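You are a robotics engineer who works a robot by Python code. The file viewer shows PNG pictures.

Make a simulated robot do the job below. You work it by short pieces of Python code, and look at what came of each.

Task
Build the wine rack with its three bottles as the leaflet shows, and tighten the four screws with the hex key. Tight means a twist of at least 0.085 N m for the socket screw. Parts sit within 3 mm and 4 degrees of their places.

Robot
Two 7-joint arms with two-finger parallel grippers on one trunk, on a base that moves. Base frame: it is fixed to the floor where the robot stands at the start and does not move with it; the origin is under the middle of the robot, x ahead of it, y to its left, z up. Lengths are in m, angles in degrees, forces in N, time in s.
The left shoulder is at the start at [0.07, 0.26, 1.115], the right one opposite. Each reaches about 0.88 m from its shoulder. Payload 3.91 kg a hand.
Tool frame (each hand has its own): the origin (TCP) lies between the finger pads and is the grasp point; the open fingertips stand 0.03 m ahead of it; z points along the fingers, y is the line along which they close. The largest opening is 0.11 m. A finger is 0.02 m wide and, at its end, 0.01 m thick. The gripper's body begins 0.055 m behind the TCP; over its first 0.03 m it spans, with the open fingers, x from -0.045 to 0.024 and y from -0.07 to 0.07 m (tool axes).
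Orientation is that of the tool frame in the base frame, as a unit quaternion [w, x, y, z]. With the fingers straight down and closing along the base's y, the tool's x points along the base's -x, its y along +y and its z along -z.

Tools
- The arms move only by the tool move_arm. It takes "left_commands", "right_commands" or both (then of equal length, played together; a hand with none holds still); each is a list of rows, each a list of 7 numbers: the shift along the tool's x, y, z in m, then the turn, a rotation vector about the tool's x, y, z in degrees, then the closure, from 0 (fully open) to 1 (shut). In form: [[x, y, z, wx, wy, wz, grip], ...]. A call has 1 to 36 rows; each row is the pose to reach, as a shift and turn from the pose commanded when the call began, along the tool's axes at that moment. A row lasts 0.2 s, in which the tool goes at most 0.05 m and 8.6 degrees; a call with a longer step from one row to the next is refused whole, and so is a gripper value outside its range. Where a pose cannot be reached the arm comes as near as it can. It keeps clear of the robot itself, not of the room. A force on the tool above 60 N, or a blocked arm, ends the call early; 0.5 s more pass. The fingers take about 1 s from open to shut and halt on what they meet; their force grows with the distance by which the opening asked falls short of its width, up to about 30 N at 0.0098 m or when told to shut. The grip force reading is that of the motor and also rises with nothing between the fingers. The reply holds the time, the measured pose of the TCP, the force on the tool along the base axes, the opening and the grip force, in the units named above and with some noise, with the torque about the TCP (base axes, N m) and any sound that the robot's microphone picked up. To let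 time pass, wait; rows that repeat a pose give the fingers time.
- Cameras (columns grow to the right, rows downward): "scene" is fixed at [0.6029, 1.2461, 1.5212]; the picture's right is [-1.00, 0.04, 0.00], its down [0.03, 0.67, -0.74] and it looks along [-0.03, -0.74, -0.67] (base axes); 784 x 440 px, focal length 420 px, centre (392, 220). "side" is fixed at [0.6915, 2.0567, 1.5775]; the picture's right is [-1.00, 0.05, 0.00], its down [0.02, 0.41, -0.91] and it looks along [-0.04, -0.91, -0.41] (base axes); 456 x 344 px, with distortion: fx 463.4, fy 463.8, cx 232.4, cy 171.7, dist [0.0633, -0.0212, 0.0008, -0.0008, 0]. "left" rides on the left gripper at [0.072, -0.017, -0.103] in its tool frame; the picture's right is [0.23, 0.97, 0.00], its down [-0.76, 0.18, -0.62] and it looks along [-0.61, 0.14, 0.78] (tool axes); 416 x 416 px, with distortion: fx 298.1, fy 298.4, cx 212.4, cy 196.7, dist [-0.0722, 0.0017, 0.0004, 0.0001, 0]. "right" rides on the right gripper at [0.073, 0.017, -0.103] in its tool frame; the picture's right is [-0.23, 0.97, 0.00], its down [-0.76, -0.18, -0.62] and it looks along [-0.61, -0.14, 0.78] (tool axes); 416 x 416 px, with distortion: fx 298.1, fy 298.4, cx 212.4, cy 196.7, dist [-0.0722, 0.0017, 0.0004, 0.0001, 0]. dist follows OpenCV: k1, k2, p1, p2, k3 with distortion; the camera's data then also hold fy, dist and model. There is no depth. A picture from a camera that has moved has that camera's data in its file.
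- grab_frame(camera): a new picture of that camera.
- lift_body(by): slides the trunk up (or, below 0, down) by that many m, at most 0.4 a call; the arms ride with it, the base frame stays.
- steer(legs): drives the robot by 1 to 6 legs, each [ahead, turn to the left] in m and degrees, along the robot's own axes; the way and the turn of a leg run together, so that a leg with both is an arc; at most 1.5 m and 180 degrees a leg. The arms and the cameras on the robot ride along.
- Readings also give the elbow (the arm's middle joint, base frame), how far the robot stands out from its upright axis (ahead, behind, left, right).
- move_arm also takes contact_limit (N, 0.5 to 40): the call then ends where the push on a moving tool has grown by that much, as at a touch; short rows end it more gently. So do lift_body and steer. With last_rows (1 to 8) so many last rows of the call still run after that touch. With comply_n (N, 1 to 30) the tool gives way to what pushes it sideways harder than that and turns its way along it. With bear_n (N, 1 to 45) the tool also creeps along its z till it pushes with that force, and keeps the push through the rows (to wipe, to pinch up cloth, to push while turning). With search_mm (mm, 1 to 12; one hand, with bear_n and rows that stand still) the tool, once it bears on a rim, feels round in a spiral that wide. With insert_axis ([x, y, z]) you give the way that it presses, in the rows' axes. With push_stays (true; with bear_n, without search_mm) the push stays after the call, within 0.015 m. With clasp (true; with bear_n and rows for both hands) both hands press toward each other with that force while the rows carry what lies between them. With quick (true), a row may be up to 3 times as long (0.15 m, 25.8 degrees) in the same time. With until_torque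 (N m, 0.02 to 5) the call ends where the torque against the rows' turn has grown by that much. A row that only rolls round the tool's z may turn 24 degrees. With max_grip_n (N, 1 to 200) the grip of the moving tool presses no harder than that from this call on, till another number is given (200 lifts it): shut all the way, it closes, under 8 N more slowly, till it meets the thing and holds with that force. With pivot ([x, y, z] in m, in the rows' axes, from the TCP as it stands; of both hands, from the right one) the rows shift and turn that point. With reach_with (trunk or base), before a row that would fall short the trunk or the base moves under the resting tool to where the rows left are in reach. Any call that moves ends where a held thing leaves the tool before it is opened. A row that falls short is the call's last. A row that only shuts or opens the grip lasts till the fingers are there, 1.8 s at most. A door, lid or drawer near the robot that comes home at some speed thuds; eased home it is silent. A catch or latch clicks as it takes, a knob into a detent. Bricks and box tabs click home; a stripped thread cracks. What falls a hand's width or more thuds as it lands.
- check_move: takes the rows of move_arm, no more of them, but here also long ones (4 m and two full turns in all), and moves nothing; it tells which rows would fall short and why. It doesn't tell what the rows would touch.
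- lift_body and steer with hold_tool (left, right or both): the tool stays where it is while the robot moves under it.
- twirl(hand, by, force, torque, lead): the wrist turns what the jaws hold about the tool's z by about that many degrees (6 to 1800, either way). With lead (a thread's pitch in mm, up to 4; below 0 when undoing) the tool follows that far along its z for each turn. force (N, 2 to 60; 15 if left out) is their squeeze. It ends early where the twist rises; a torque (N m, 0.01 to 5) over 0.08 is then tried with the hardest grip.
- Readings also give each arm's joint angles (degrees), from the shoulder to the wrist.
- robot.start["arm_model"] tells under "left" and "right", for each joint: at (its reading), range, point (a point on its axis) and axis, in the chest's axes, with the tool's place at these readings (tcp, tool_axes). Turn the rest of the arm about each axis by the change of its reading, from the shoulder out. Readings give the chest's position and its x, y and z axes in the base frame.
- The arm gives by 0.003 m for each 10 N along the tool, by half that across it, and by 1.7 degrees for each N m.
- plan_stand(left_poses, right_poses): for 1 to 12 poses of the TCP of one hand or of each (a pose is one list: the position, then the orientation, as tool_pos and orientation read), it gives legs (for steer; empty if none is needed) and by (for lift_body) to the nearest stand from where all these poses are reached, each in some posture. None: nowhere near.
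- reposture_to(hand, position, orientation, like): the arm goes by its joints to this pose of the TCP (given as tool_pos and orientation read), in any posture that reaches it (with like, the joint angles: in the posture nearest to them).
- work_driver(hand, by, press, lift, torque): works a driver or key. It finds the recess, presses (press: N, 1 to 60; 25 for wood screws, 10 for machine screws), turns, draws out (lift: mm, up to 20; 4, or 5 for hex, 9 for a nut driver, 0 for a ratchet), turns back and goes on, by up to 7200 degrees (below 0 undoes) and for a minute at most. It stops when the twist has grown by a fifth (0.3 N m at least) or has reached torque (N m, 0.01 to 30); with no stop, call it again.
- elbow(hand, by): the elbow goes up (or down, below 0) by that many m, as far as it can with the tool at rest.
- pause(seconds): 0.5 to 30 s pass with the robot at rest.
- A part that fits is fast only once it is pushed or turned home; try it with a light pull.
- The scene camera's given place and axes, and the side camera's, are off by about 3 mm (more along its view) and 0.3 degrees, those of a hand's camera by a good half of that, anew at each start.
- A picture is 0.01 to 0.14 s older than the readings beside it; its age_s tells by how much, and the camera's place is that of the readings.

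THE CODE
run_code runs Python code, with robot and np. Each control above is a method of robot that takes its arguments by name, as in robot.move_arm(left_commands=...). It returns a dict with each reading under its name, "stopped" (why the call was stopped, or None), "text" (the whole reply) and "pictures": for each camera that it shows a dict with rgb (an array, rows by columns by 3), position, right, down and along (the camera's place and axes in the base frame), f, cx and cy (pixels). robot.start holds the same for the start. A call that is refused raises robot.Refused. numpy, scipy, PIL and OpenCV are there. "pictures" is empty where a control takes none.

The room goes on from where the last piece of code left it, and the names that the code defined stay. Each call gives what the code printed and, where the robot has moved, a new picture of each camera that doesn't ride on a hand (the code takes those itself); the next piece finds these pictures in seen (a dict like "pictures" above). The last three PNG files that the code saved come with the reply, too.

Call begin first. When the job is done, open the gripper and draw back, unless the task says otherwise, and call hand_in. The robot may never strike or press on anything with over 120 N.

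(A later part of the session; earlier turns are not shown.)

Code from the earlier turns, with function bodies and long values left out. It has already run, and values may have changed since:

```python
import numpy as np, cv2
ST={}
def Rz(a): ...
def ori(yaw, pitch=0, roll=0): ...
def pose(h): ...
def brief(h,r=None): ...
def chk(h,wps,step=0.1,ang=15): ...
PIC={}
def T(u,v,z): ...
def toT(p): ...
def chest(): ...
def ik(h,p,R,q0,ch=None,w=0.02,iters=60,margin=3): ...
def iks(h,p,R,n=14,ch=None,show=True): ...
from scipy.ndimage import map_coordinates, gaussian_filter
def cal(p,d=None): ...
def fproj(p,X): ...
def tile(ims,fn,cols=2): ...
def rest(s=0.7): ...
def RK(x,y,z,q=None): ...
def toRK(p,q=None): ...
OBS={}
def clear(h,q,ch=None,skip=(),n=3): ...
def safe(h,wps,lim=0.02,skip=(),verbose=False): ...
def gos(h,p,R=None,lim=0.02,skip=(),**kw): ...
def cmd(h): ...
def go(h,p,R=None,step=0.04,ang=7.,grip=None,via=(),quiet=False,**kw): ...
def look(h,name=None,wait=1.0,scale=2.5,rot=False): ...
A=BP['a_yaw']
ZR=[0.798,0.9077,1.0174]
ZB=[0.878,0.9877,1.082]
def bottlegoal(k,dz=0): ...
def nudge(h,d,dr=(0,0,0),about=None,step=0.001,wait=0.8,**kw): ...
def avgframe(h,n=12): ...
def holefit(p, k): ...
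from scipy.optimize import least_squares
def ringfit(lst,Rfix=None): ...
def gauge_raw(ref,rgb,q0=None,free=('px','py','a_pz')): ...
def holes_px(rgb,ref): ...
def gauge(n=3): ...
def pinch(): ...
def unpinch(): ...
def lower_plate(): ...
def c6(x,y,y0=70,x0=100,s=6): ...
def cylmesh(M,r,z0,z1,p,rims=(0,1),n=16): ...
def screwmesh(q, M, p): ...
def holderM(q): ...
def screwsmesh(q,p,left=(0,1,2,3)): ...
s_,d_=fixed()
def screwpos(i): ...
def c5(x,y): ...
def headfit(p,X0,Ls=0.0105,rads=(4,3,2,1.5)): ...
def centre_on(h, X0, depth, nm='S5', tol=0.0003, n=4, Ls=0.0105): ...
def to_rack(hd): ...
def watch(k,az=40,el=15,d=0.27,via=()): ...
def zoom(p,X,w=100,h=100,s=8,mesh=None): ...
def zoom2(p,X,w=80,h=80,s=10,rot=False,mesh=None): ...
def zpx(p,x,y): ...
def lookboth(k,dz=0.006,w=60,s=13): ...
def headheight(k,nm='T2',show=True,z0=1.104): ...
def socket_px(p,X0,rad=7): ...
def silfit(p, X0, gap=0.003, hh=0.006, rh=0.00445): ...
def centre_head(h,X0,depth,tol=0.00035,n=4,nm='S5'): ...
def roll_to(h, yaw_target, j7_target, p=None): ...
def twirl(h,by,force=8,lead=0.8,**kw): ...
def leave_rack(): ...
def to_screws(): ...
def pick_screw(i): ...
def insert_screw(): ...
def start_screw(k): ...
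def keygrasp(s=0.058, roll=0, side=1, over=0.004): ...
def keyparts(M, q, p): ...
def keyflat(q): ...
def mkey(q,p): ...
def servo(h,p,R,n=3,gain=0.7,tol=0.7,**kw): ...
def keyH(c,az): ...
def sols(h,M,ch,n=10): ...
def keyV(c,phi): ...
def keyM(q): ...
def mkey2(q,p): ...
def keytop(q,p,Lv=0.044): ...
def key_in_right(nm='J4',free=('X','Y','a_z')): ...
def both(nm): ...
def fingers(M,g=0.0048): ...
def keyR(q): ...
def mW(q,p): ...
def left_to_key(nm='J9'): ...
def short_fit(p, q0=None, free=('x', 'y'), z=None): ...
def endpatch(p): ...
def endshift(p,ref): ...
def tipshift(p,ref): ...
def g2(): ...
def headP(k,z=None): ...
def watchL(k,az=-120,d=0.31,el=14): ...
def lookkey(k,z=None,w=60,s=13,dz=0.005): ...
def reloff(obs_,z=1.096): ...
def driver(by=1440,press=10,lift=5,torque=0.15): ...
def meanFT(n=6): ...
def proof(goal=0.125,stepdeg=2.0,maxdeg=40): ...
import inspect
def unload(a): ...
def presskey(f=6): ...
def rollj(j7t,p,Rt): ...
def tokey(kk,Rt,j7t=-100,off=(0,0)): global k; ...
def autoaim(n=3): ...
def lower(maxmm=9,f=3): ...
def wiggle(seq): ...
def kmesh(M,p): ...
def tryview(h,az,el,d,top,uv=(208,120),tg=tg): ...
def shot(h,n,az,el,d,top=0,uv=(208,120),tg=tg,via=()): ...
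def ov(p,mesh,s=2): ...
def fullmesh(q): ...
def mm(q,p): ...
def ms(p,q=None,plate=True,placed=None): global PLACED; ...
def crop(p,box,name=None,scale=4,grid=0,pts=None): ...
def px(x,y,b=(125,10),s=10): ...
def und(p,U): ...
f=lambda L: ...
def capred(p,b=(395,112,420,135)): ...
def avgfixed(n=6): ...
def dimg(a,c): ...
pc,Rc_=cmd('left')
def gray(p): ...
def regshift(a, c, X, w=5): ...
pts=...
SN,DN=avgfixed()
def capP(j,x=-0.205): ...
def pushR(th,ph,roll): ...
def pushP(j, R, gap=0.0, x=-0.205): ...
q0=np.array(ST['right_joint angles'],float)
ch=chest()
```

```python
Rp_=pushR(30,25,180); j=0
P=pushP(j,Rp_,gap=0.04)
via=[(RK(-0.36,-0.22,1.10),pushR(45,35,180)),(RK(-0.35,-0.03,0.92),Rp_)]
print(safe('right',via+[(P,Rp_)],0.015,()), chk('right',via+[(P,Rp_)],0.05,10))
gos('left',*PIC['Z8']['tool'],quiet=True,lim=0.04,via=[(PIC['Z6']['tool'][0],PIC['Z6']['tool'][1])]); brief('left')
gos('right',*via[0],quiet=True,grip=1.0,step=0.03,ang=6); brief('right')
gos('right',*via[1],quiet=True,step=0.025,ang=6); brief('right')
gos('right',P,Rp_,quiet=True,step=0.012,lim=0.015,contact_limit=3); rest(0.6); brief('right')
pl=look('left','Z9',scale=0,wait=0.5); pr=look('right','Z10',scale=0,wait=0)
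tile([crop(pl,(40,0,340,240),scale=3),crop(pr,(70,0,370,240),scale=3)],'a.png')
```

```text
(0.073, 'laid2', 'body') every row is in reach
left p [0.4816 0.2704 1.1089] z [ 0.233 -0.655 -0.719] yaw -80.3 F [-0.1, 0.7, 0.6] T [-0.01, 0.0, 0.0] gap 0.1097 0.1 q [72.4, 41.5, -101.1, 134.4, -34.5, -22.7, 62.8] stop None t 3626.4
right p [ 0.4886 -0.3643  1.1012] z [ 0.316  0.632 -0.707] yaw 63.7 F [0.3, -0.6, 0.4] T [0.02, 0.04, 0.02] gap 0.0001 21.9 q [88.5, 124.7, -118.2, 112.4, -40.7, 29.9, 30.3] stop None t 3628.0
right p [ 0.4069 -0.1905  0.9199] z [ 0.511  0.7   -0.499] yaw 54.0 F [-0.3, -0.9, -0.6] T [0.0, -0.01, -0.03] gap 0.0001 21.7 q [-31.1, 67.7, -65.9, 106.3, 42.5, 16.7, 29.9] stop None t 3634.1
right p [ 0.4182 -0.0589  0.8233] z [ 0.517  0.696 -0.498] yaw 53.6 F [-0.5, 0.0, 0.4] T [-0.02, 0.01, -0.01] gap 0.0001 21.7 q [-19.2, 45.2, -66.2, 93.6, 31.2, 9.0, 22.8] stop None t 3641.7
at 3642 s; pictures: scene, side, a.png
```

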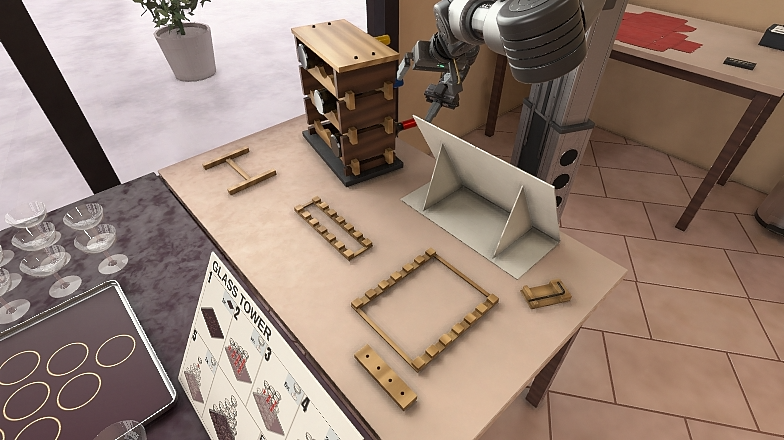

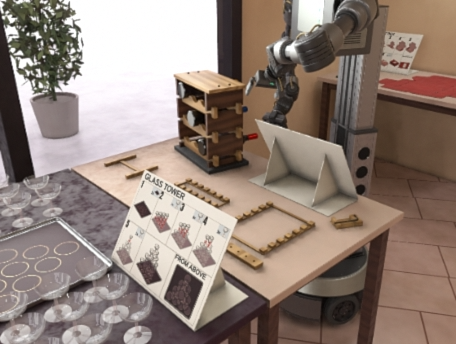

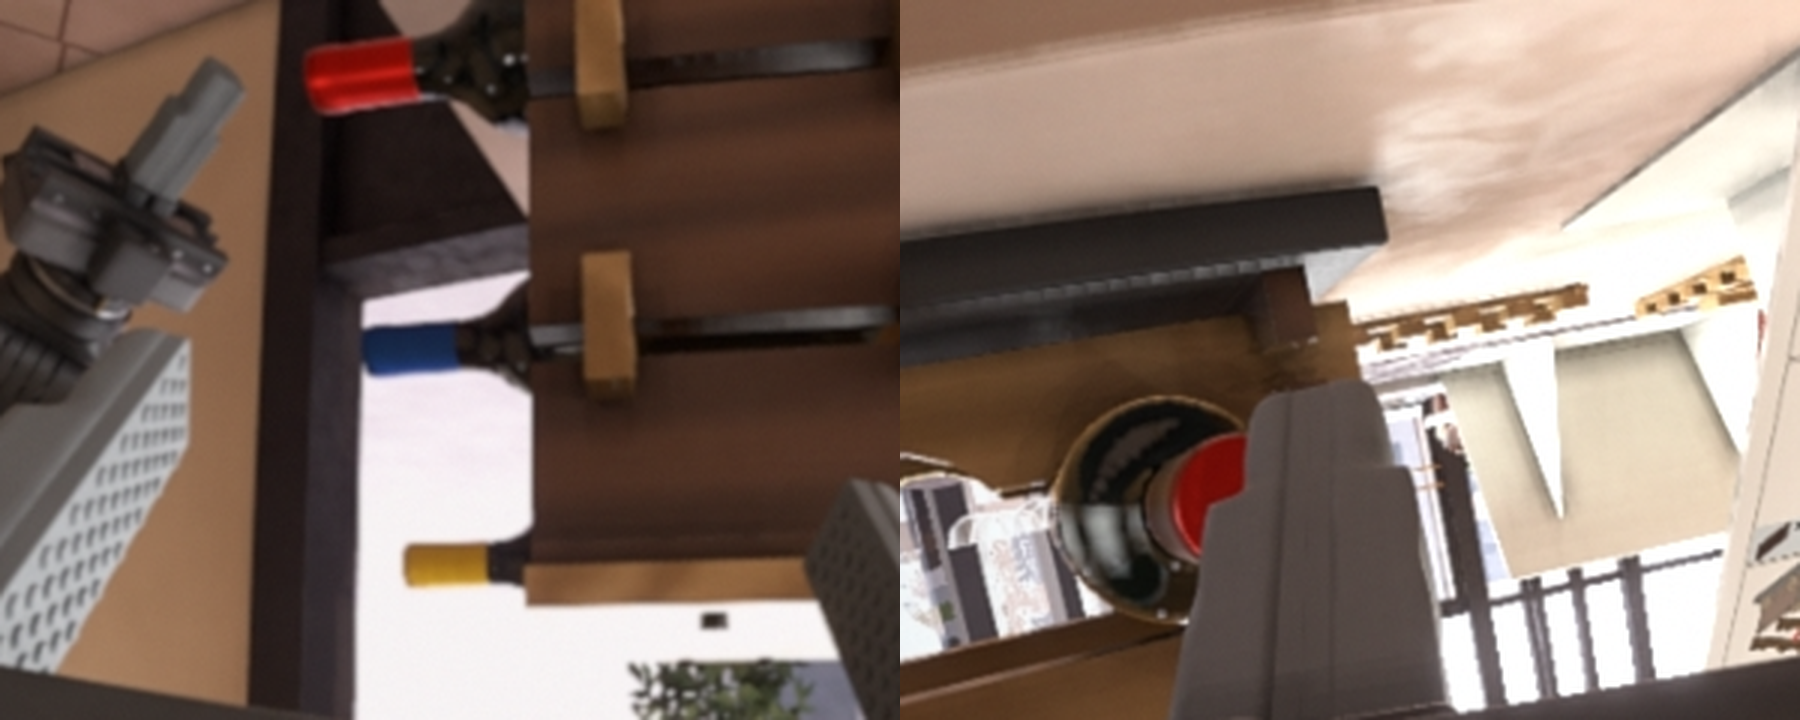

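```python
def regpx(a,c,X,w,ch=None):
    u,v=np.array(fproj(cal(a),np.array([X])))[0]; yy,xx=np.mgrid[-w[1]:w[1]+1,-w[0]:w[0]+1]
    f=(lambda p:gray(p).sum(2)**0.5) if ch is None else (lambda p:ch(gray(p)))
    ga=gaussian_filter(f(a),0.8); gc=gaussian_filter(f(c),0.8)
    A0=map_coordinates(ga,[v+yy,u+xx],order=3).ravel(); from scipy.ndimage import spline_filter; gs=spline_filter(gc)
    best=None
    for s0 in(0,2.5):
        s=least_squares(lambda t:(map_coordinates(gs,[v+yy+t[1],u+xx+t[0]],order=3,prefilter=False).ravel()*t[2]+t[3]-A0),[s0+0.01,0.01,1,0.01],x_scale=[1,1,.1,1])
        if best is None or s.cost<best.cost: best=s
    J=(np.array(fproj(cal(a),np.array([X+Rz(A)[:,0]*0.001])))[0]-[u,v])
    return best.x[:2],J
CH=[lambda g:g[...,0]-g[...,1],lambda g:g[...,2]-g[...,0],lambda g:g[...,0]-g[...,2]]
def travel(j,ref,c):
    s,J=regpx(ref,c,capP(j,-0.150),(9,9),CH[j])
    s0,J0=regpx(ref,c,RK(-0.06,0.175,ZR[1]-0.02),(12,18))
    s1,J1=regpx(ref,c,RK(-0.088,0.175,1.089),(7,9))
    return round(float((s-s0)@J/(J@J)),2),round(float((s1-s0)@J1/(J1@J1)),2),s0.round(2)
REF=avgframe('left',4)
for j in range(3):
    X=RK(0.095,0.088*(1-j),bottlegoal(j)[2,3]); s,J=regpx(s_,SN,X,(5,11)); s2,J2=regpx(s_,SN,capP(j,-0.2),(5,5),CH[j]); print(j,'scene shift since s_',(s@J/(J@J)).round(2),(s2@J2/(J2@J2)).round(2))
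j=0
r=go('right',pushP(j,Rp_,gap=0.008),Rp_,step=0.004,quiet=True,contact_limit=2.5); rest(0.6); brief('right')
for i in range(14):
    nudge('right',[0.001,0,0],wait=0.5); F=Rz(A).T@np.array(ST['right_mean force'])
    print(round(toRK(pose('right')[0])[0]*1000,1),F.round(1),end=' | ')
    if F[0]<-1.2: break
pl=look('left','Z9',scale=0,wait=0.5); print(); print([travel(jj,REF,pl) for jj in range(3)])
tile([crop(pl,(60,0,260,100),scale=6)],'a.png')
```

```text
0 scene shift since s_ -5.97 -2.57
1 scene shift since s_ -4.67 -3.83
2 scene shift since s_ -3.35 -5.47
right p [ 0.4464 -0.0449  0.8236] z [ 0.517  0.696 -0.498] yaw 53.6 F [0.0, 0.8, 0.5] T [-0.01, 0.01, 0.0] gap 0.0001 22.0 q [-15.0, 44.7, -67.3, 93.2, 29.7, 6.5, 24.5] stop None t 3645.3
-243.1 [-0.1  0.3 -0.1] | -243.2 [-0.1 -0.3 -0.2] | -241.7 [-0.2 -0.   0.4] | -240.1 [-0.3  0.4  0.1] | -238.9 [ 0.2 -0.1  0.2] | -238.6 [0.1 0.3 0.2] | -237.9 [ 0.4 -0.1 -0.2] | -236.9 [-2.4  1.8 -0.8] | 
[(0.14, -0.07, array([ 0.19, -0.16])), (-0.1, -0.07, array([ 0.19, -0.16])), (-0.08, -0.07, array([ 0.19, -0.16]))]
at 3654 s; pictures: scene, side, a.png
```

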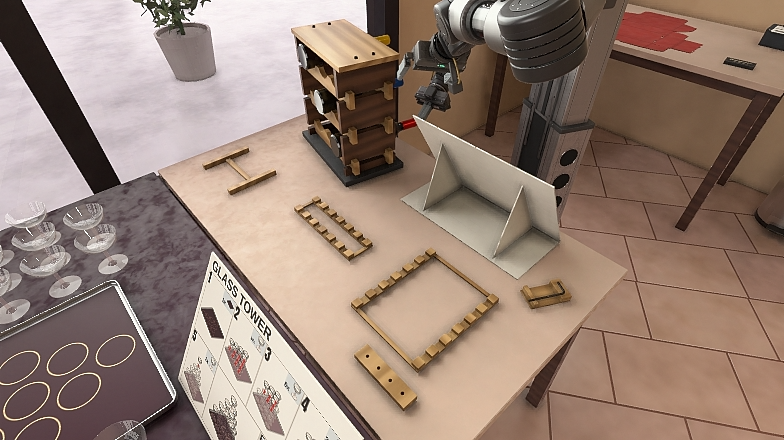

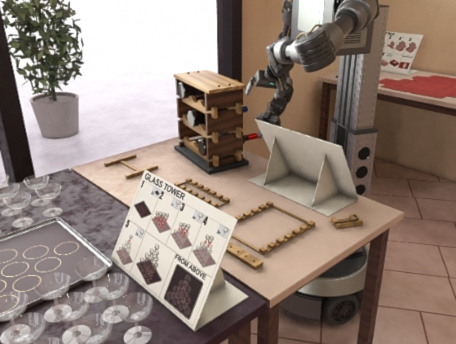

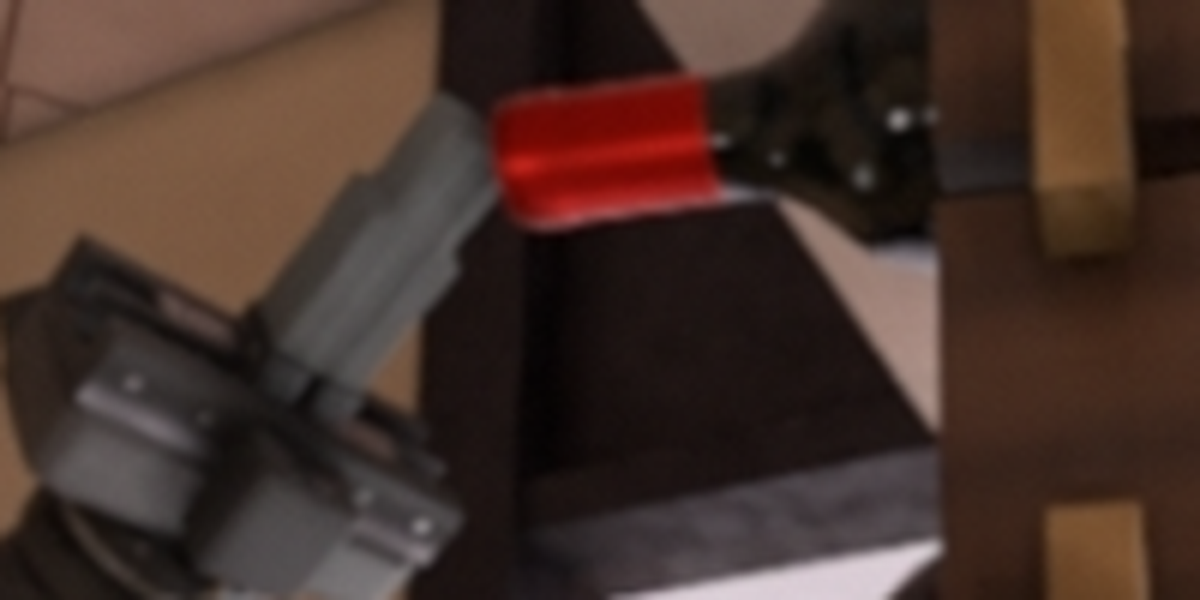

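```python
def pushin(j,goal,fmax=11,n=16):
    for i in range(n):
        pl=look('left','Z9',scale=0,wait=0.5); F=Rz(A).T@np.array(ST['right_mean force']); tv=travel(j,REF,pl)
        print(i,round(toRK(pose('right')[0])[0]*1000,1),F.round(1),tv)
        if tv[0]>goal-0.35 or -F[0]>fmax or abs(tv[1])>2.0: break
        lat=np.clip(F[1:]*0.00012,-0.0005,0.0005)*(np.abs(F[1:])>1.0)
        nudge('right',[0.0007 if goal-tv[0]>1 else 0.0005,lat[0],lat[1]],wait=0.5)
    return pl
pl=pushin(0,4.8)
tile([crop(pl,(60,0,340,240),scale=4)],'a.png')
```

```text
0 -236.7 [-2.6  1.5 -0.9] (0.19, -0.08, array([ 0.18, -0.2 ]))
1 -236.5 [-3.5  1.1 -1.6] (0.36, -0.04, array([ 0.22, -0.16]))
2 -237.3 [-4.9 -0.3  0.8] (0.6, 0.2, array([ 0.44, -0.08]))
3 -237.0 [-4.6 -0.1 -1. ] (0.79, 0.12, array([ 0.3 , -0.27]))
4 -236.2 [-5.2  0.4 -0.7] (1.05, 0.24, array([ 0.46, -0.04]))
5 -236.0 [-4.9  0.5 -1.2] (1.36, 0.2, array([0.44, 0.05]))
6 -235.8 [-6.5 -1.   1. ] (1.61, 0.13, array([ 0.77, -0.11]))
7 -235.6 [-6.1  0.   1.5] (2.09, 0.21, array([ 0.62, -0.08]))
8 -233.4 [-5.2  0.2 -0.8] (2.55, 0.22, array([ 0.44, -0.14]))
9 -230.5 [-4.8  0.2 -1.2] (4.78, 0.21, array([ 0.33, -0.1 ]))
at 3667 s; pictures: scene, side, a.png
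```

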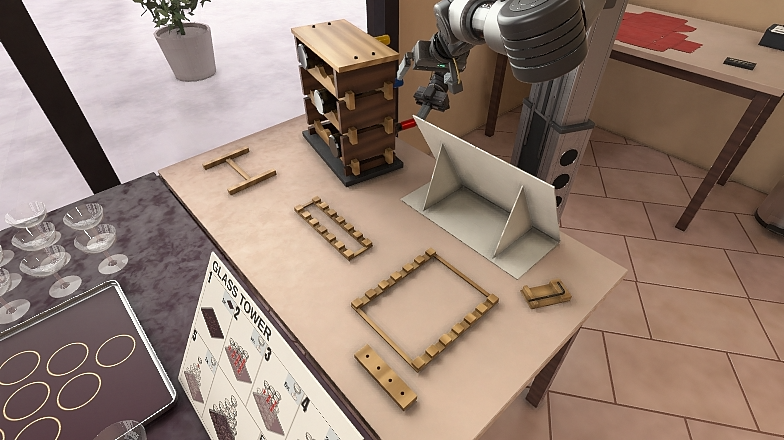

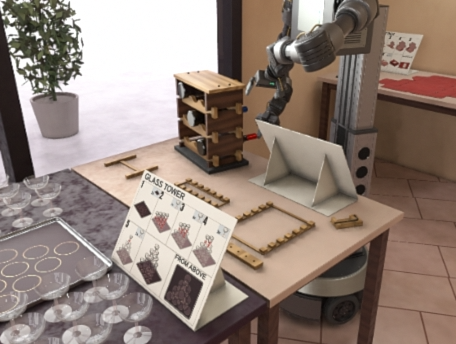

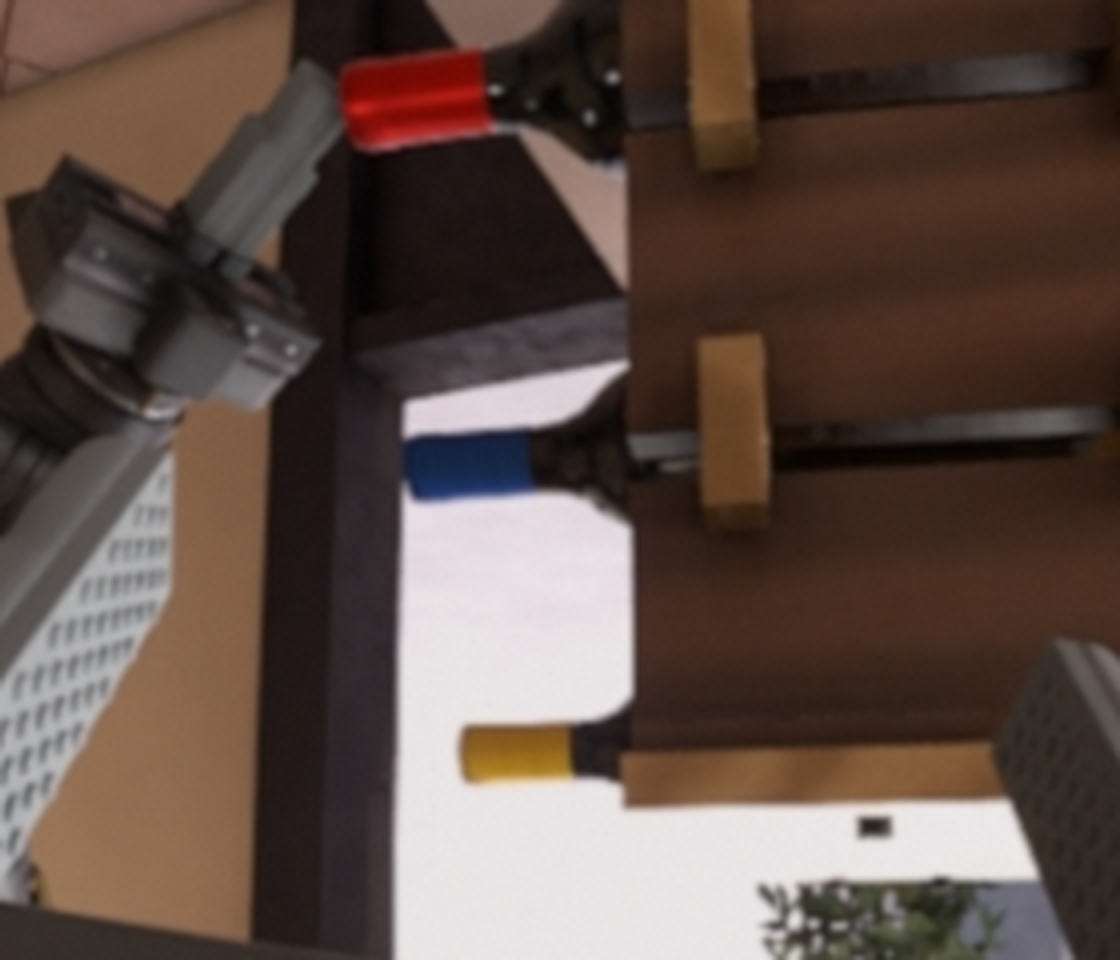

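```python
def backoff(j):
    nudge('right',[-0.012,0,0],step=0.003,wait=0.5); nudge('right',[-0.04,0,0],step=0.012,wait=0.5)
    pl=look('left','Z9',scale=0,wait=0.5); print('after',[travel(jj,REF,pl) for jj in range(3)])
def approach(j):
    gos('right',pushP(j,Rp_,gap=0.045),Rp_,quiet=True,step=0.02,lim=0.015); rest(0.5); brief('right')
    r=go('right',pushP(j,Rp_,gap=0.006),Rp_,step=0.004,quiet=True,contact_limit=2.5); rest(0.6); print(r['stopped'])
    for i in range(14):
        nudge('right',[0.001,0,0],wait=0.5); F=Rz(A).T@np.array(ST['right_mean force'])
        print(round(toRK(pose('right')[0])[0]*1000,1),F.round(1),end=' | ')
        if F[0]<-1.2: break
    print(); return look('left','Z9',scale=0,wait=0.5)
backoff(0)
pl=approach(1); pr=look('right','Z10',scale=0,wait=0)
tile([crop(pl,(40,0,340,240),scale=3),crop(pr,(70,0,370,240),scale=3)],'a.png')
```

```text
after [(4.8, -0.07, array([ 0.1 , -0.21])), (-0.08, -0.07, array([ 0.1 , -0.21])), (-0.06, -0.07, array([ 0.1 , -0.21]))]
right p [ 0.4559 -0.1392  0.937 ] z [ 0.515  0.697 -0.499] yaw 53.7 F [0.1, 0.2, 0.6] T [0.02, 0.02, 0.0] gap 0.0001 22.0 q [-23.0, 67.3, -65.4, 113.9, 36.0, 6.1, 28.5] stop None t 3674.4
None
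-243.6 [ 0.1 -0.2 -0. ] | -240.8 [0.2 0.  0.2] | -238.5 [ 0.3 -0.   0. ] | -238.0 [ 0.1 -0.2 -0.3] | -237.9 [-0.2 -0.  -0.1] | -237.7 [ 0.  -0.4  0.3] | -235.7 [ 0.   0.4 -0.1] | -235.5 [-2.7 -0.1  0.8] |
at 3686 s; pictures: scene, side, a.png
```

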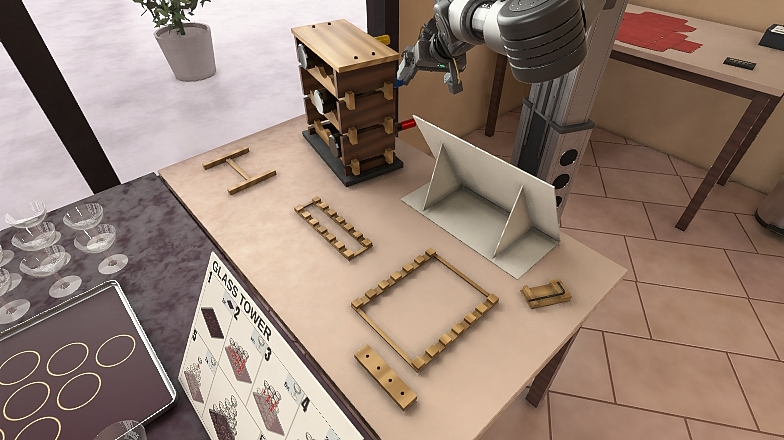

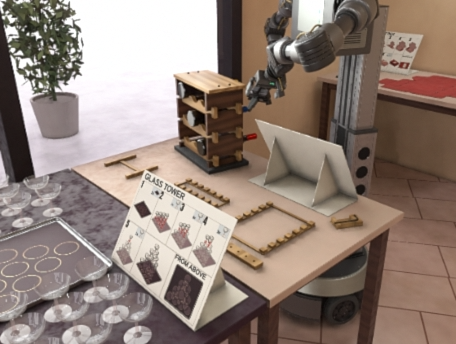

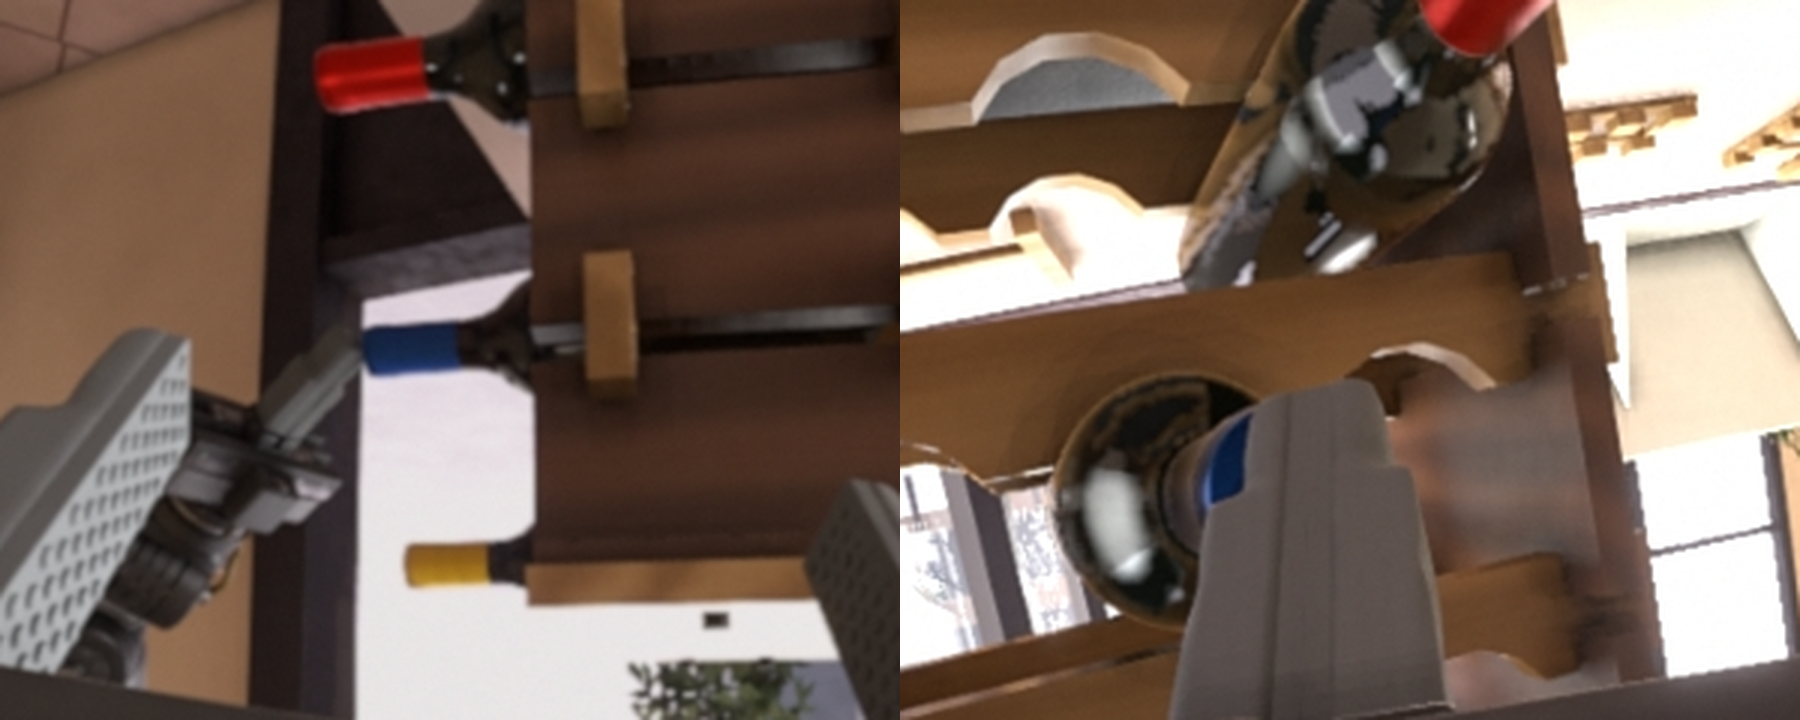

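```python
pl=pushin(1,5.0,fmax=9)
backoff(1)
pl=look('left','Z9',scale=0,wait=0)
tile([crop(pl,(60,0,340,240),scale=4)],'a.png')
```

```text
0 -235.3 [-2.7  0.   0.3] (0.09, 0.19, array([ 0.32, -0.08]))
1 -235.2 [-2.5 -0.1  0.4] (-0.01, 0.25, array([0.42, 0.01]))
2 -234.8 [-2.8 -0.3  0.4] (-0.04, 0.24, array([ 0.6 , -0.04]))
3 -234.5 [-4.   0.4  0.4] (-0.13, 0.04, array([ 0.91, -0.19]))
4 -233.9 [-4.8 -0.6  0.3] (0.21, 0.04, array([ 1.  , -0.34]))
5 -233.7 [-4.9  0.   2.3] (0.39, 0.06, array([ 1.04, -0.26]))
6 -234.0 [-5.6  0.8  1.3] (0.89, 0.19, array([ 1.01, -0.3 ]))
7 -232.1 [-6.  -0.3  0.8] (1.34, 0.4, array([ 1.06, -0.34]))
8 -230.0 [-4.8 -1.2 -1.2] (3.13, 0.1, array([ 0.91, -0.26]))
9 -230.0 [-5.7 -1.2  0.1] (4.38, 0.23, array([ 1.01, -0.34]))
10 -229.7 [-5.3 -1.  -0.2] (4.63, 0.07, array([ 0.98, -0.34]))
11 -229.7 [-4.4  0.2  0.5] (4.86, 0.12, array([ 0.93, -0.26]))
after [(4.58, 0.08, array([ 0.38, -0.01])), (5.28, 0.08, array([ 0.38, -0.01])), (0.91, 0.08, array([ 0.38, -0.01]))]
at 3705 s; pictures: scene, side, a.png
```

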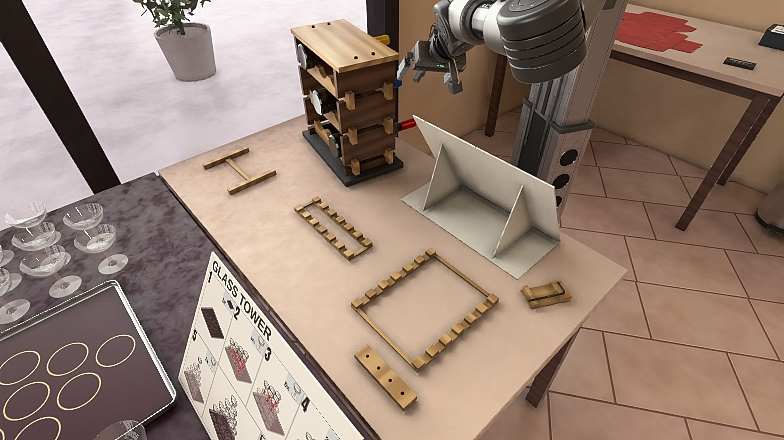

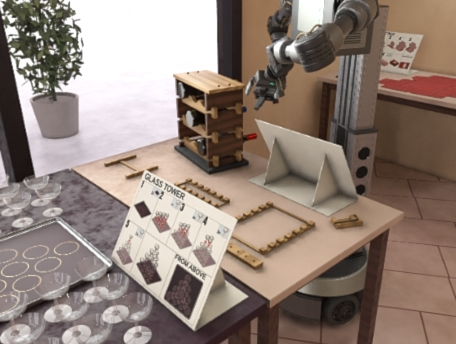

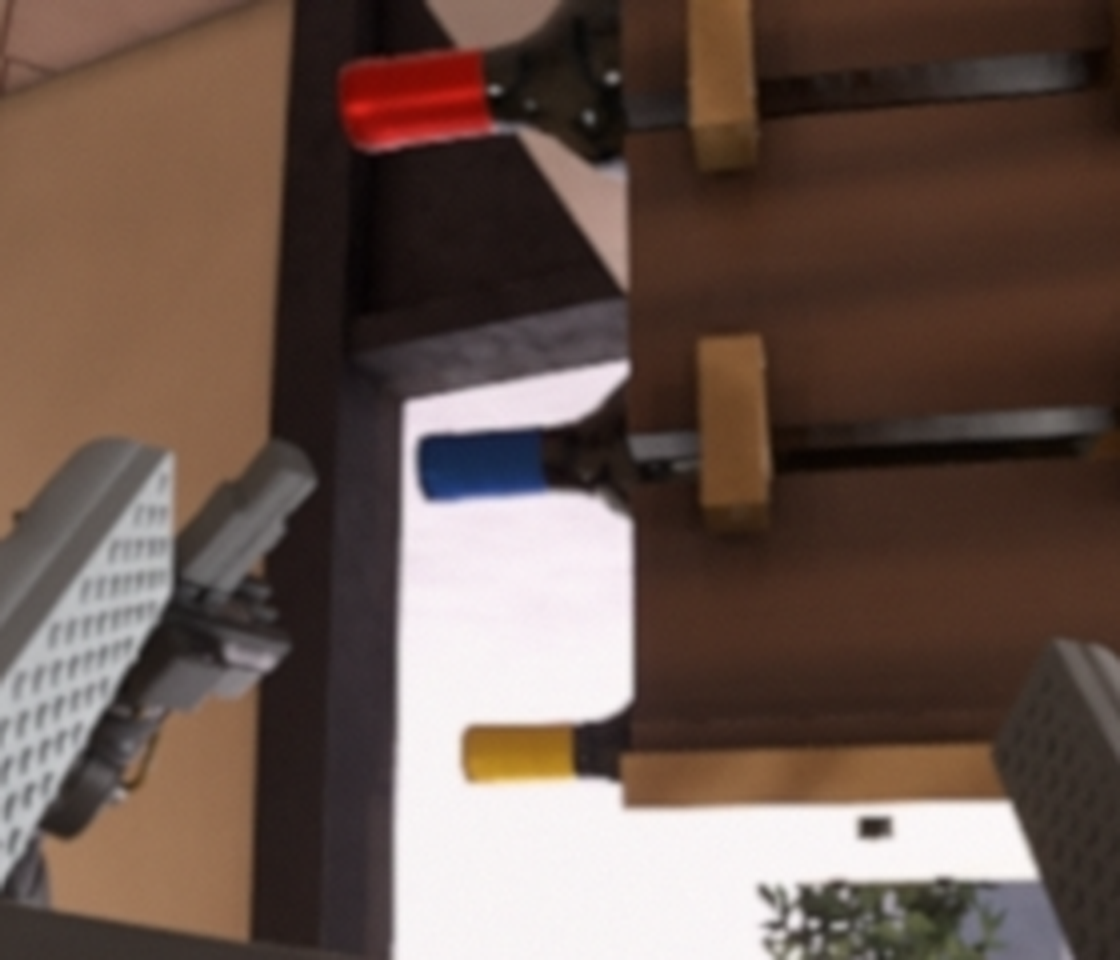

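```python
pl=approach(2); pr=look('right','Z10',scale=0,wait=0)
tile([crop(pl,(40,0,340,240),scale=3),crop(pr,(70,0,370,240),scale=3)],'a.png')
```

```text
right p [ 0.4972 -0.2148  1.0445] z [ 0.514  0.699 -0.498] yaw 53.7 F [0.1, 0.3, 1.4] T [0.0, 0.0, -0.01] gap 0.0001 22.3 q [-29.6, 90.6, -64.0, 123.9, 46.3, 11.4, 40.1] stop None t 3707.8
None
-241.7 [-0.4 -0.   0. ] | -240.9 [ 0.1  0.3 -0.1] | -239.8 [-0.2 -0.3  0.2] | -237.8 [-0.1  0.3  0. ] | -237.7 [-0.1 -0.4 -0.2] | -237.1 [-0.   0.1 -0.3] | -234.0 [-0.  -0.  -0.1] | -233.5 [-1.2  0.6  0.2] |
at 3719 s; pictures: scene, side, a.png
```

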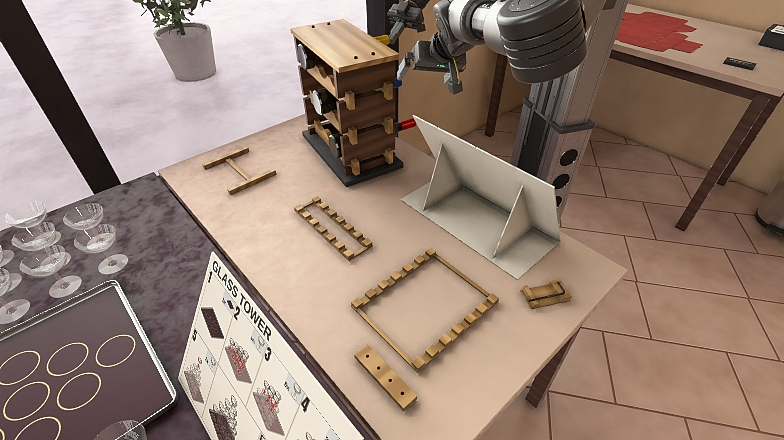

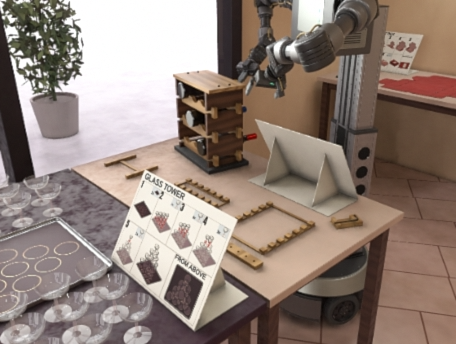

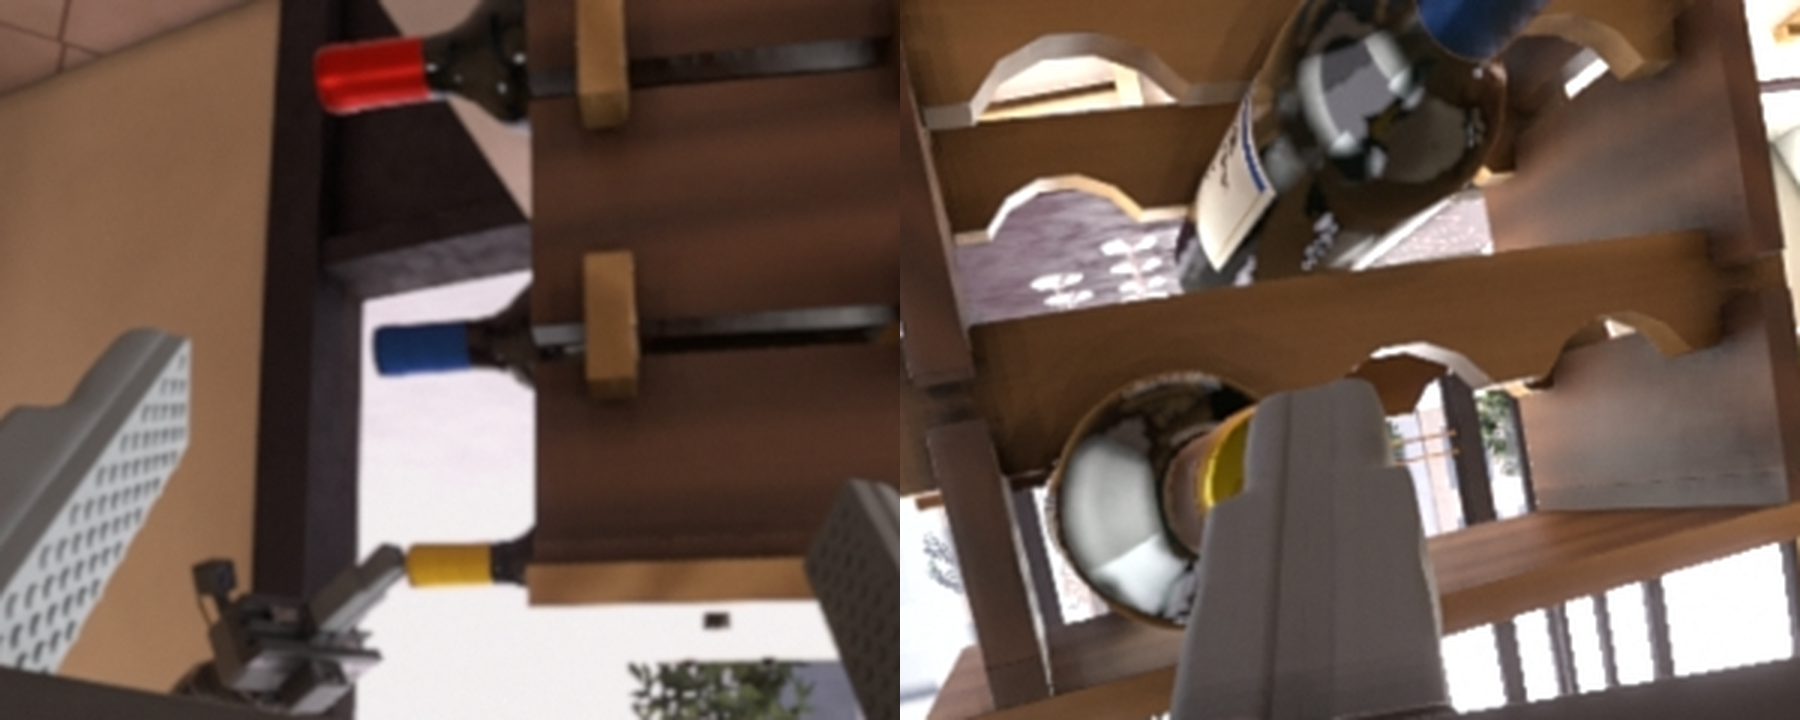

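```python
pl=pushin(2,5.0,fmax=8)
backoff(2)
SN2,DN2=avgfixed(4)
for n in('base BL','plate BL','plate BR','plate FR','rail0 +1','rail1 +1','rail2 +1','rail1 -1','rail2 -1'):
    print(n,*[a.round(2) for a in regshift(s_,SN2,pts[n],9 if 'rail' in n else 5)])
pl=look('left','Z9',scale=0,wait=0)
tile([crop(pl,(60,0,340,240),scale=4)],'a.png')
```

```text
0 -234.1 [-1.1  0.5 -0.4] (0.93, 0.11, array([ 0.49, -0.1 ]))
1 -234.1 [-1.1  0.3  0. ] (1.0, 0.07, array([ 0.51, -0.02]))
2 -233.8 [-1.7  1.2  0.3] (1.13, 0.33, array([0.61, 0.04]))
3 -232.8 [-2.6 -0.1  0.1] (1.1, 0.22, array([0.84, 0.07]))
4 -232.8 [-1.6 -0.9 -0.2] (1.24, 0.22, array([ 0.58, -0.02]))
5 -232.4 [-3.8 -0.2  1. ] (1.54, 0.31, array([ 0.95, -0.26]))
6 -232.2 [-3.4 -0.1  0.7] (1.81, 0.23, array([ 0.85, -0.04]))
7 -232.6 [-4.7 -0.9  1.2] (2.11, 0.74, array([ 0.98, -0.34]))
8 -231.6 [-6.1 -1.   1.3] (2.52, 0.72, array([ 1.17, -0.34]))
9 -231.6 [-6.8 -1.6  1.1] (3.11, 0.71, array([ 1.28, -0.34]))
10 -231.4 [-6.5 -1.1  1.2] (3.51, 0.79, array([ 1.2 , -0.34]))
11 -229.5 [-5.7 -0.6  0.5] (5.02, 0.92, array([ 1.07, -0.34]))
after [(4.56, 0.56, array([ 0.36, -0.17])), (5.2, 0.56, array([ 0.36, -0.17])), (4.81, 0.56, array([ 0.36, -0.17]))]
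base BL [ 0.06 -0.02] [-0.02  0.  ]
plate BL [3.1  0.58] [-1.01  0.33]
plate BR [ 1.83 -0.53] [-0.63  0.05]
plate FR [3.   1.87] [-0.59  0.31]
rail0 +1 [0.86 0.46] [-0.18  0.16]
rail1 +1 [2.13 0.18] [-0.63  0.22]
rail2 +1 [3.15 0.49] [-0.96  0.34]
rail1 -1 [1.2  0.75] [-0.22  0.21]
rail2 -1 [2.07 1.83] [-0.3   0.41]
at 3739 s; pictures: scene, side, a.png
```

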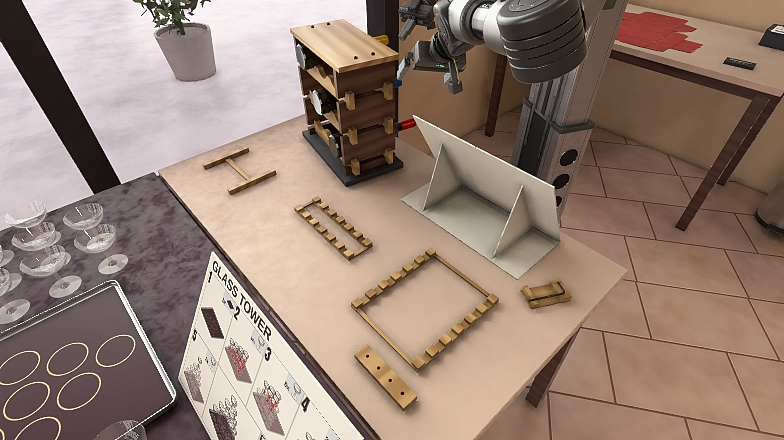

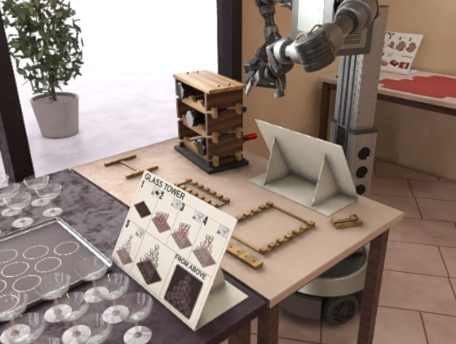

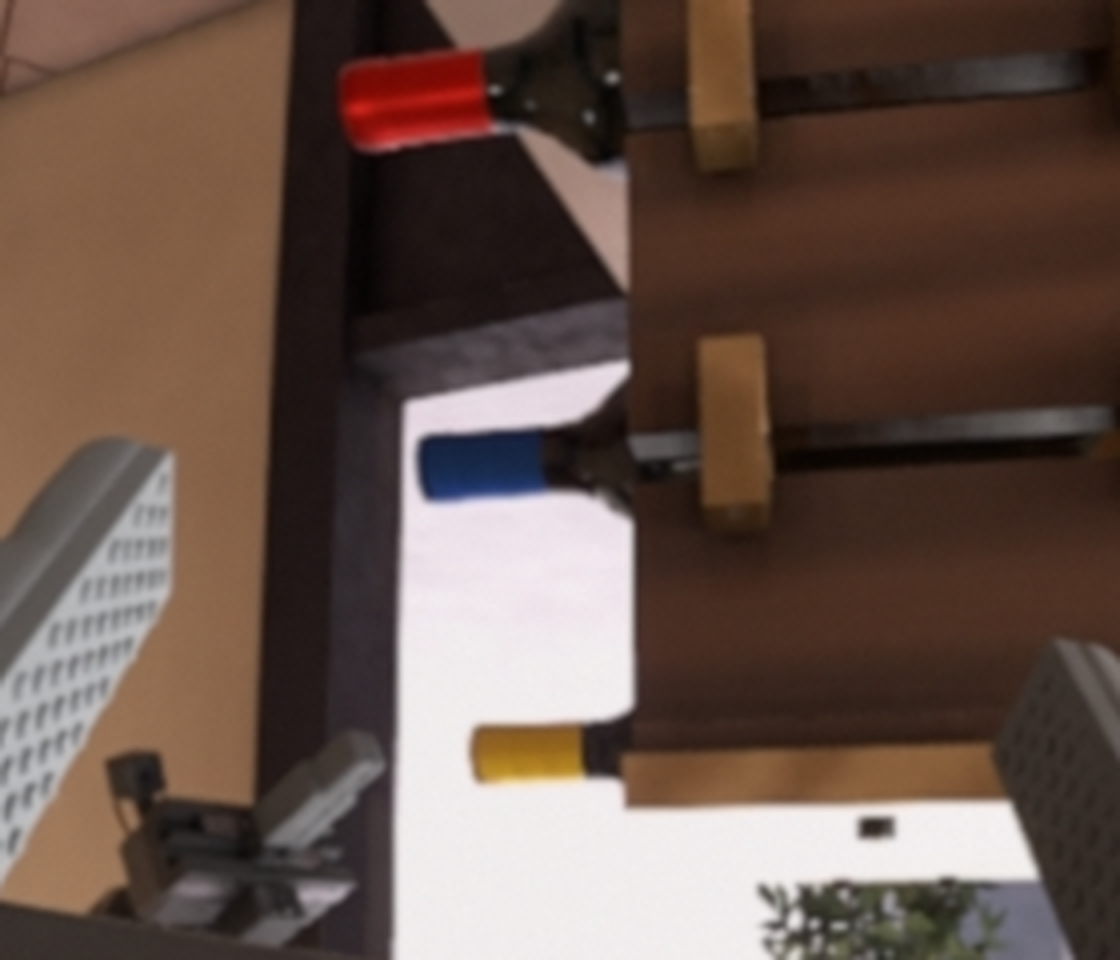

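```python
r=go('right',pushP(2,Rp_,gap=0.003),Rp_,step=0.004,quiet=True,contact_limit=2.5); rest(0.6); print(r['stopped'])
for i in range(14):
    nudge('right',[0.001,0,0],wait=0.5); F=Rz(A).T@np.array(ST['right_mean force'])
    if F[0]<-1.2: break
pl=pushin(2,6.9,fmax=8)
backoff(2)
SN2,DN2=avgfixed(4)
def stack(S):
    print('; '.join(n+' '+str(regshift(s_,S,pts[n],9 if 'rail' in n else 5)[0].round(1)) for n in('base BL','plate BL','plate BR','plate FR','rail0 +1','rail1 +1','rail2 +1','rail1 -1','rail2 -1')))
stack(SN2)
```

```text
None
0 -229.5 [-2.2 -0.1 -1.9] (4.79, 0.51, array([ 0.72, -0.14]))
1 -229.3 [-4.5  0.  -0.9] (5.16, 1.05, array([ 0.98, -0.34]))
2 -229.0 [-5.9 -0.3 -0.2] (5.21, 0.91, array([ 1.06, -0.34]))
3 -229.0 [-5.1 -0.1  0.7] (5.3, 0.94, array([ 1.05, -0.34]))
4 -230.1 [-4.8  0.1  1.5] (5.41, 0.89, array([ 1.02, -0.34]))
5 -227.8 [-6.1 -0.1  0.6] (5.79, 0.9, array([ 1.16, -0.34]))
6 -226.5 [-6.1 -0.3  0.2] (6.41, 0.93, array([ 1.12, -0.34]))
7 -225.9 [-5.9 -0.5  0.2] (6.67, 0.88, array([ 1.18, -0.34]))
after [(4.58, 0.6, array([ 0.36, -0.15])), (5.27, 0.6, array([ 0.36, -0.15])), (6.83, 0.6, array([ 0.36, -0.15]))]
base BL [0.1 0. ]; plate BL [3.1 0.6]; plate BR [ 1.9 -0.6]; plate FR [3.  1.8]; rail0 +1 [0.9 0.5]; rail1 +1 [2.2 0.4]; rail2 +1 [3.2 0.6]; rail1 -1 [1.2 0.7]; rail2 -1 [2.1 1.9]
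at 3767 s; pictures: scene, side
```

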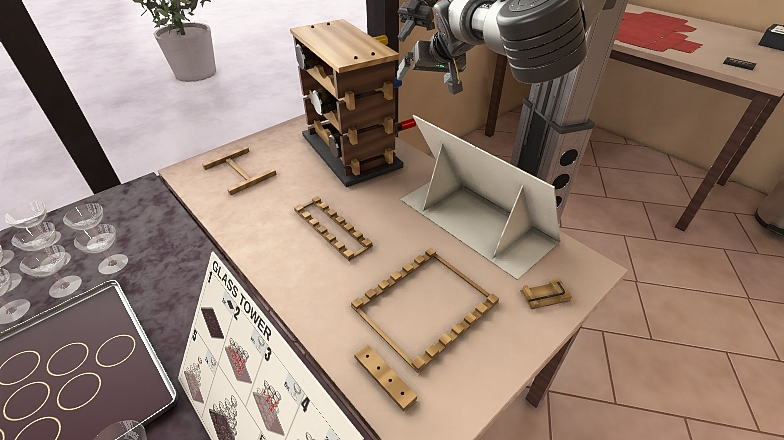

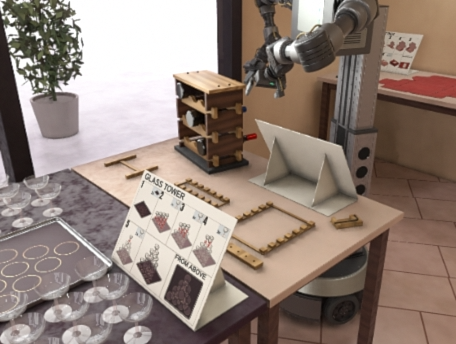

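```python
gos('right',RK(-0.34,-0.20,1.12),pushR(45,35,180),quiet=True,step=0.025,ang=6); brief('right')
gos('right',*PIC['Z5']['tool'],quiet=True,step=0.025,ang=6); brief('right')
Rb_=ori(A+180,0)
w=[(RK(-0.12,-0.24,1.24),ori(A+110,0)),(RK(0.05,-0.1,1.22),ori(A+160,0)),(RK(0.125,0.025,1.20),Rb_)]
print(safe('right',w,0.02,()),chk('right',w+[(RK(0.115,0.025,1.109),Rb_)],0.05,10))
```

```text
right p [ 0.4961 -0.3371  1.1221] z [ 0.314  0.631 -0.709] yaw 63.5 F [0.4, -0.1, -0.3] T [0.02, -0.01, -0.02] gap 0.0001 21.9 q [-30.9, 116.3, -76.5, 118.7, 52.7, 25.3, 52.4] stop None t 3768.7
right p [ 0.6256 -0.3735  1.1964] z [ 0.094  0.504 -0.859] yaw 90.5 F [-0.6, 1.0, 0.0] T [-0.01, 0.02, -0.02] gap 0.0001 22.0 q [-35.3, 134.5, -59.0, 102.8, 43.0, 38.4, 55.0] stop None t 3770.6
(0.161, 'wall', 'wrist') right hand would fall short: row 12, 13, 14, 15, 16 (row 12: joint 1, 2 at its end (1 is at the shoulder); short by 0.024 m and 3.0 degrees; another posture of the arm reaches the last pose; with reach_with the robot looks for a place from which the rows are in reach)
at 3771 s; pictures: scene, side
```

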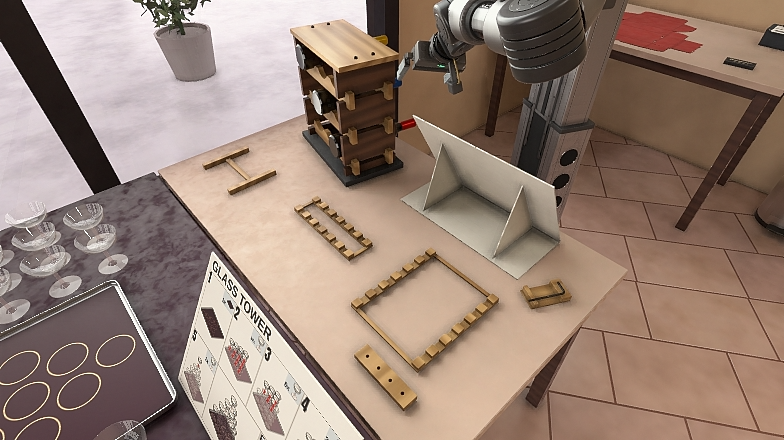

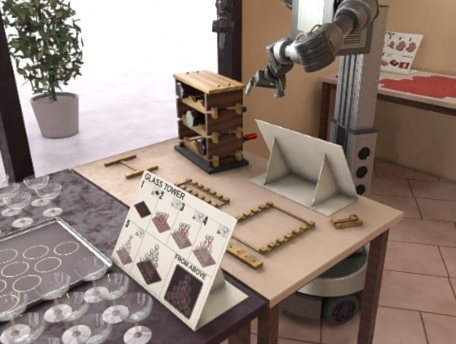

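```python
qa=np.array(ST['right_joint angles'],float); qb=np.array([82.2,101.2,-83.2,98.5,-75.6,29.8,13.9]); ch=chest()
print(toT(np.array(ST['right_elbow'])),toT(pose('right')[0]))
P,R=pose('right')
for t in np.linspace(0,1,9):
    qi=qa+(qb-qa)*t; q_,e,ptsj,mg=ik('right',P,R,qi,ch,w=0.01,iters=40,margin=0)
    print(round(t,2),np.round(q_),round(float(np.max(np.abs(e))),4),clear('right',q_,ch,(),1),clear('right',qi,ch,(),1))
```

```text
[ 0.1726 -0.6096  1.6161] [ 0.2428 -0.687   1.1964]
0.0 [-28. 132. -56. 104.  31.  40.  51.] 0.0 [(0.153, 'wall', 'wrist')] [(0.152, 'wall', 'wrist')]
0.12 [-20. 129. -53. 104.  19.  41.  47.] 0.0 [(0.153, 'wall', 'wrist')] [(0.144, 'wall', 'wrist')]
0.25 [-12. 125. -51. 105.   4.  42.  41.] 0.0 [(0.153, 'wall', 'wrist')] [(0.141, 'wall', 'wrist')]
0.38 [ -1. 120. -48. 105. -12.  42.  36.] 0.0 [(0.153, 'wall', 'wrist')] [(0.142, 'wall', 'wrist')]
0.5 [ 12. 114. -48. 104. -30.  40.  29.] 0.0 [(0.153, 'wall', 'wrist')] [(0.144, 'wall', 'wrist')]
0.62 [ 27. 109. -51. 103. -46.  38.  24.] 0.0 [(0.153, 'wall', 'wrist')] [(0.146, 'wall', 'wrist')]
0.75 [ 43. 105. -57. 101. -58.  35.  20.] 0.0 [(0.153, 'wall', 'wrist')] [(0.147, 'wall', 'wrist')]
0.88 [ 58. 103. -66. 100. -66.  33.  17.] 0.0 [(0.153, 'wall', 'wrist')] [(0.149, 'wall', 'wrist')]
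1.0 [ 70. 101. -74. 100. -72.  31.  16.] 0.0 [(0.153, 'wall', 'wrist')] [(0.151, 'wall', 'wrist')]
at 3771 s; pictures: none, as the robot has not moved
```

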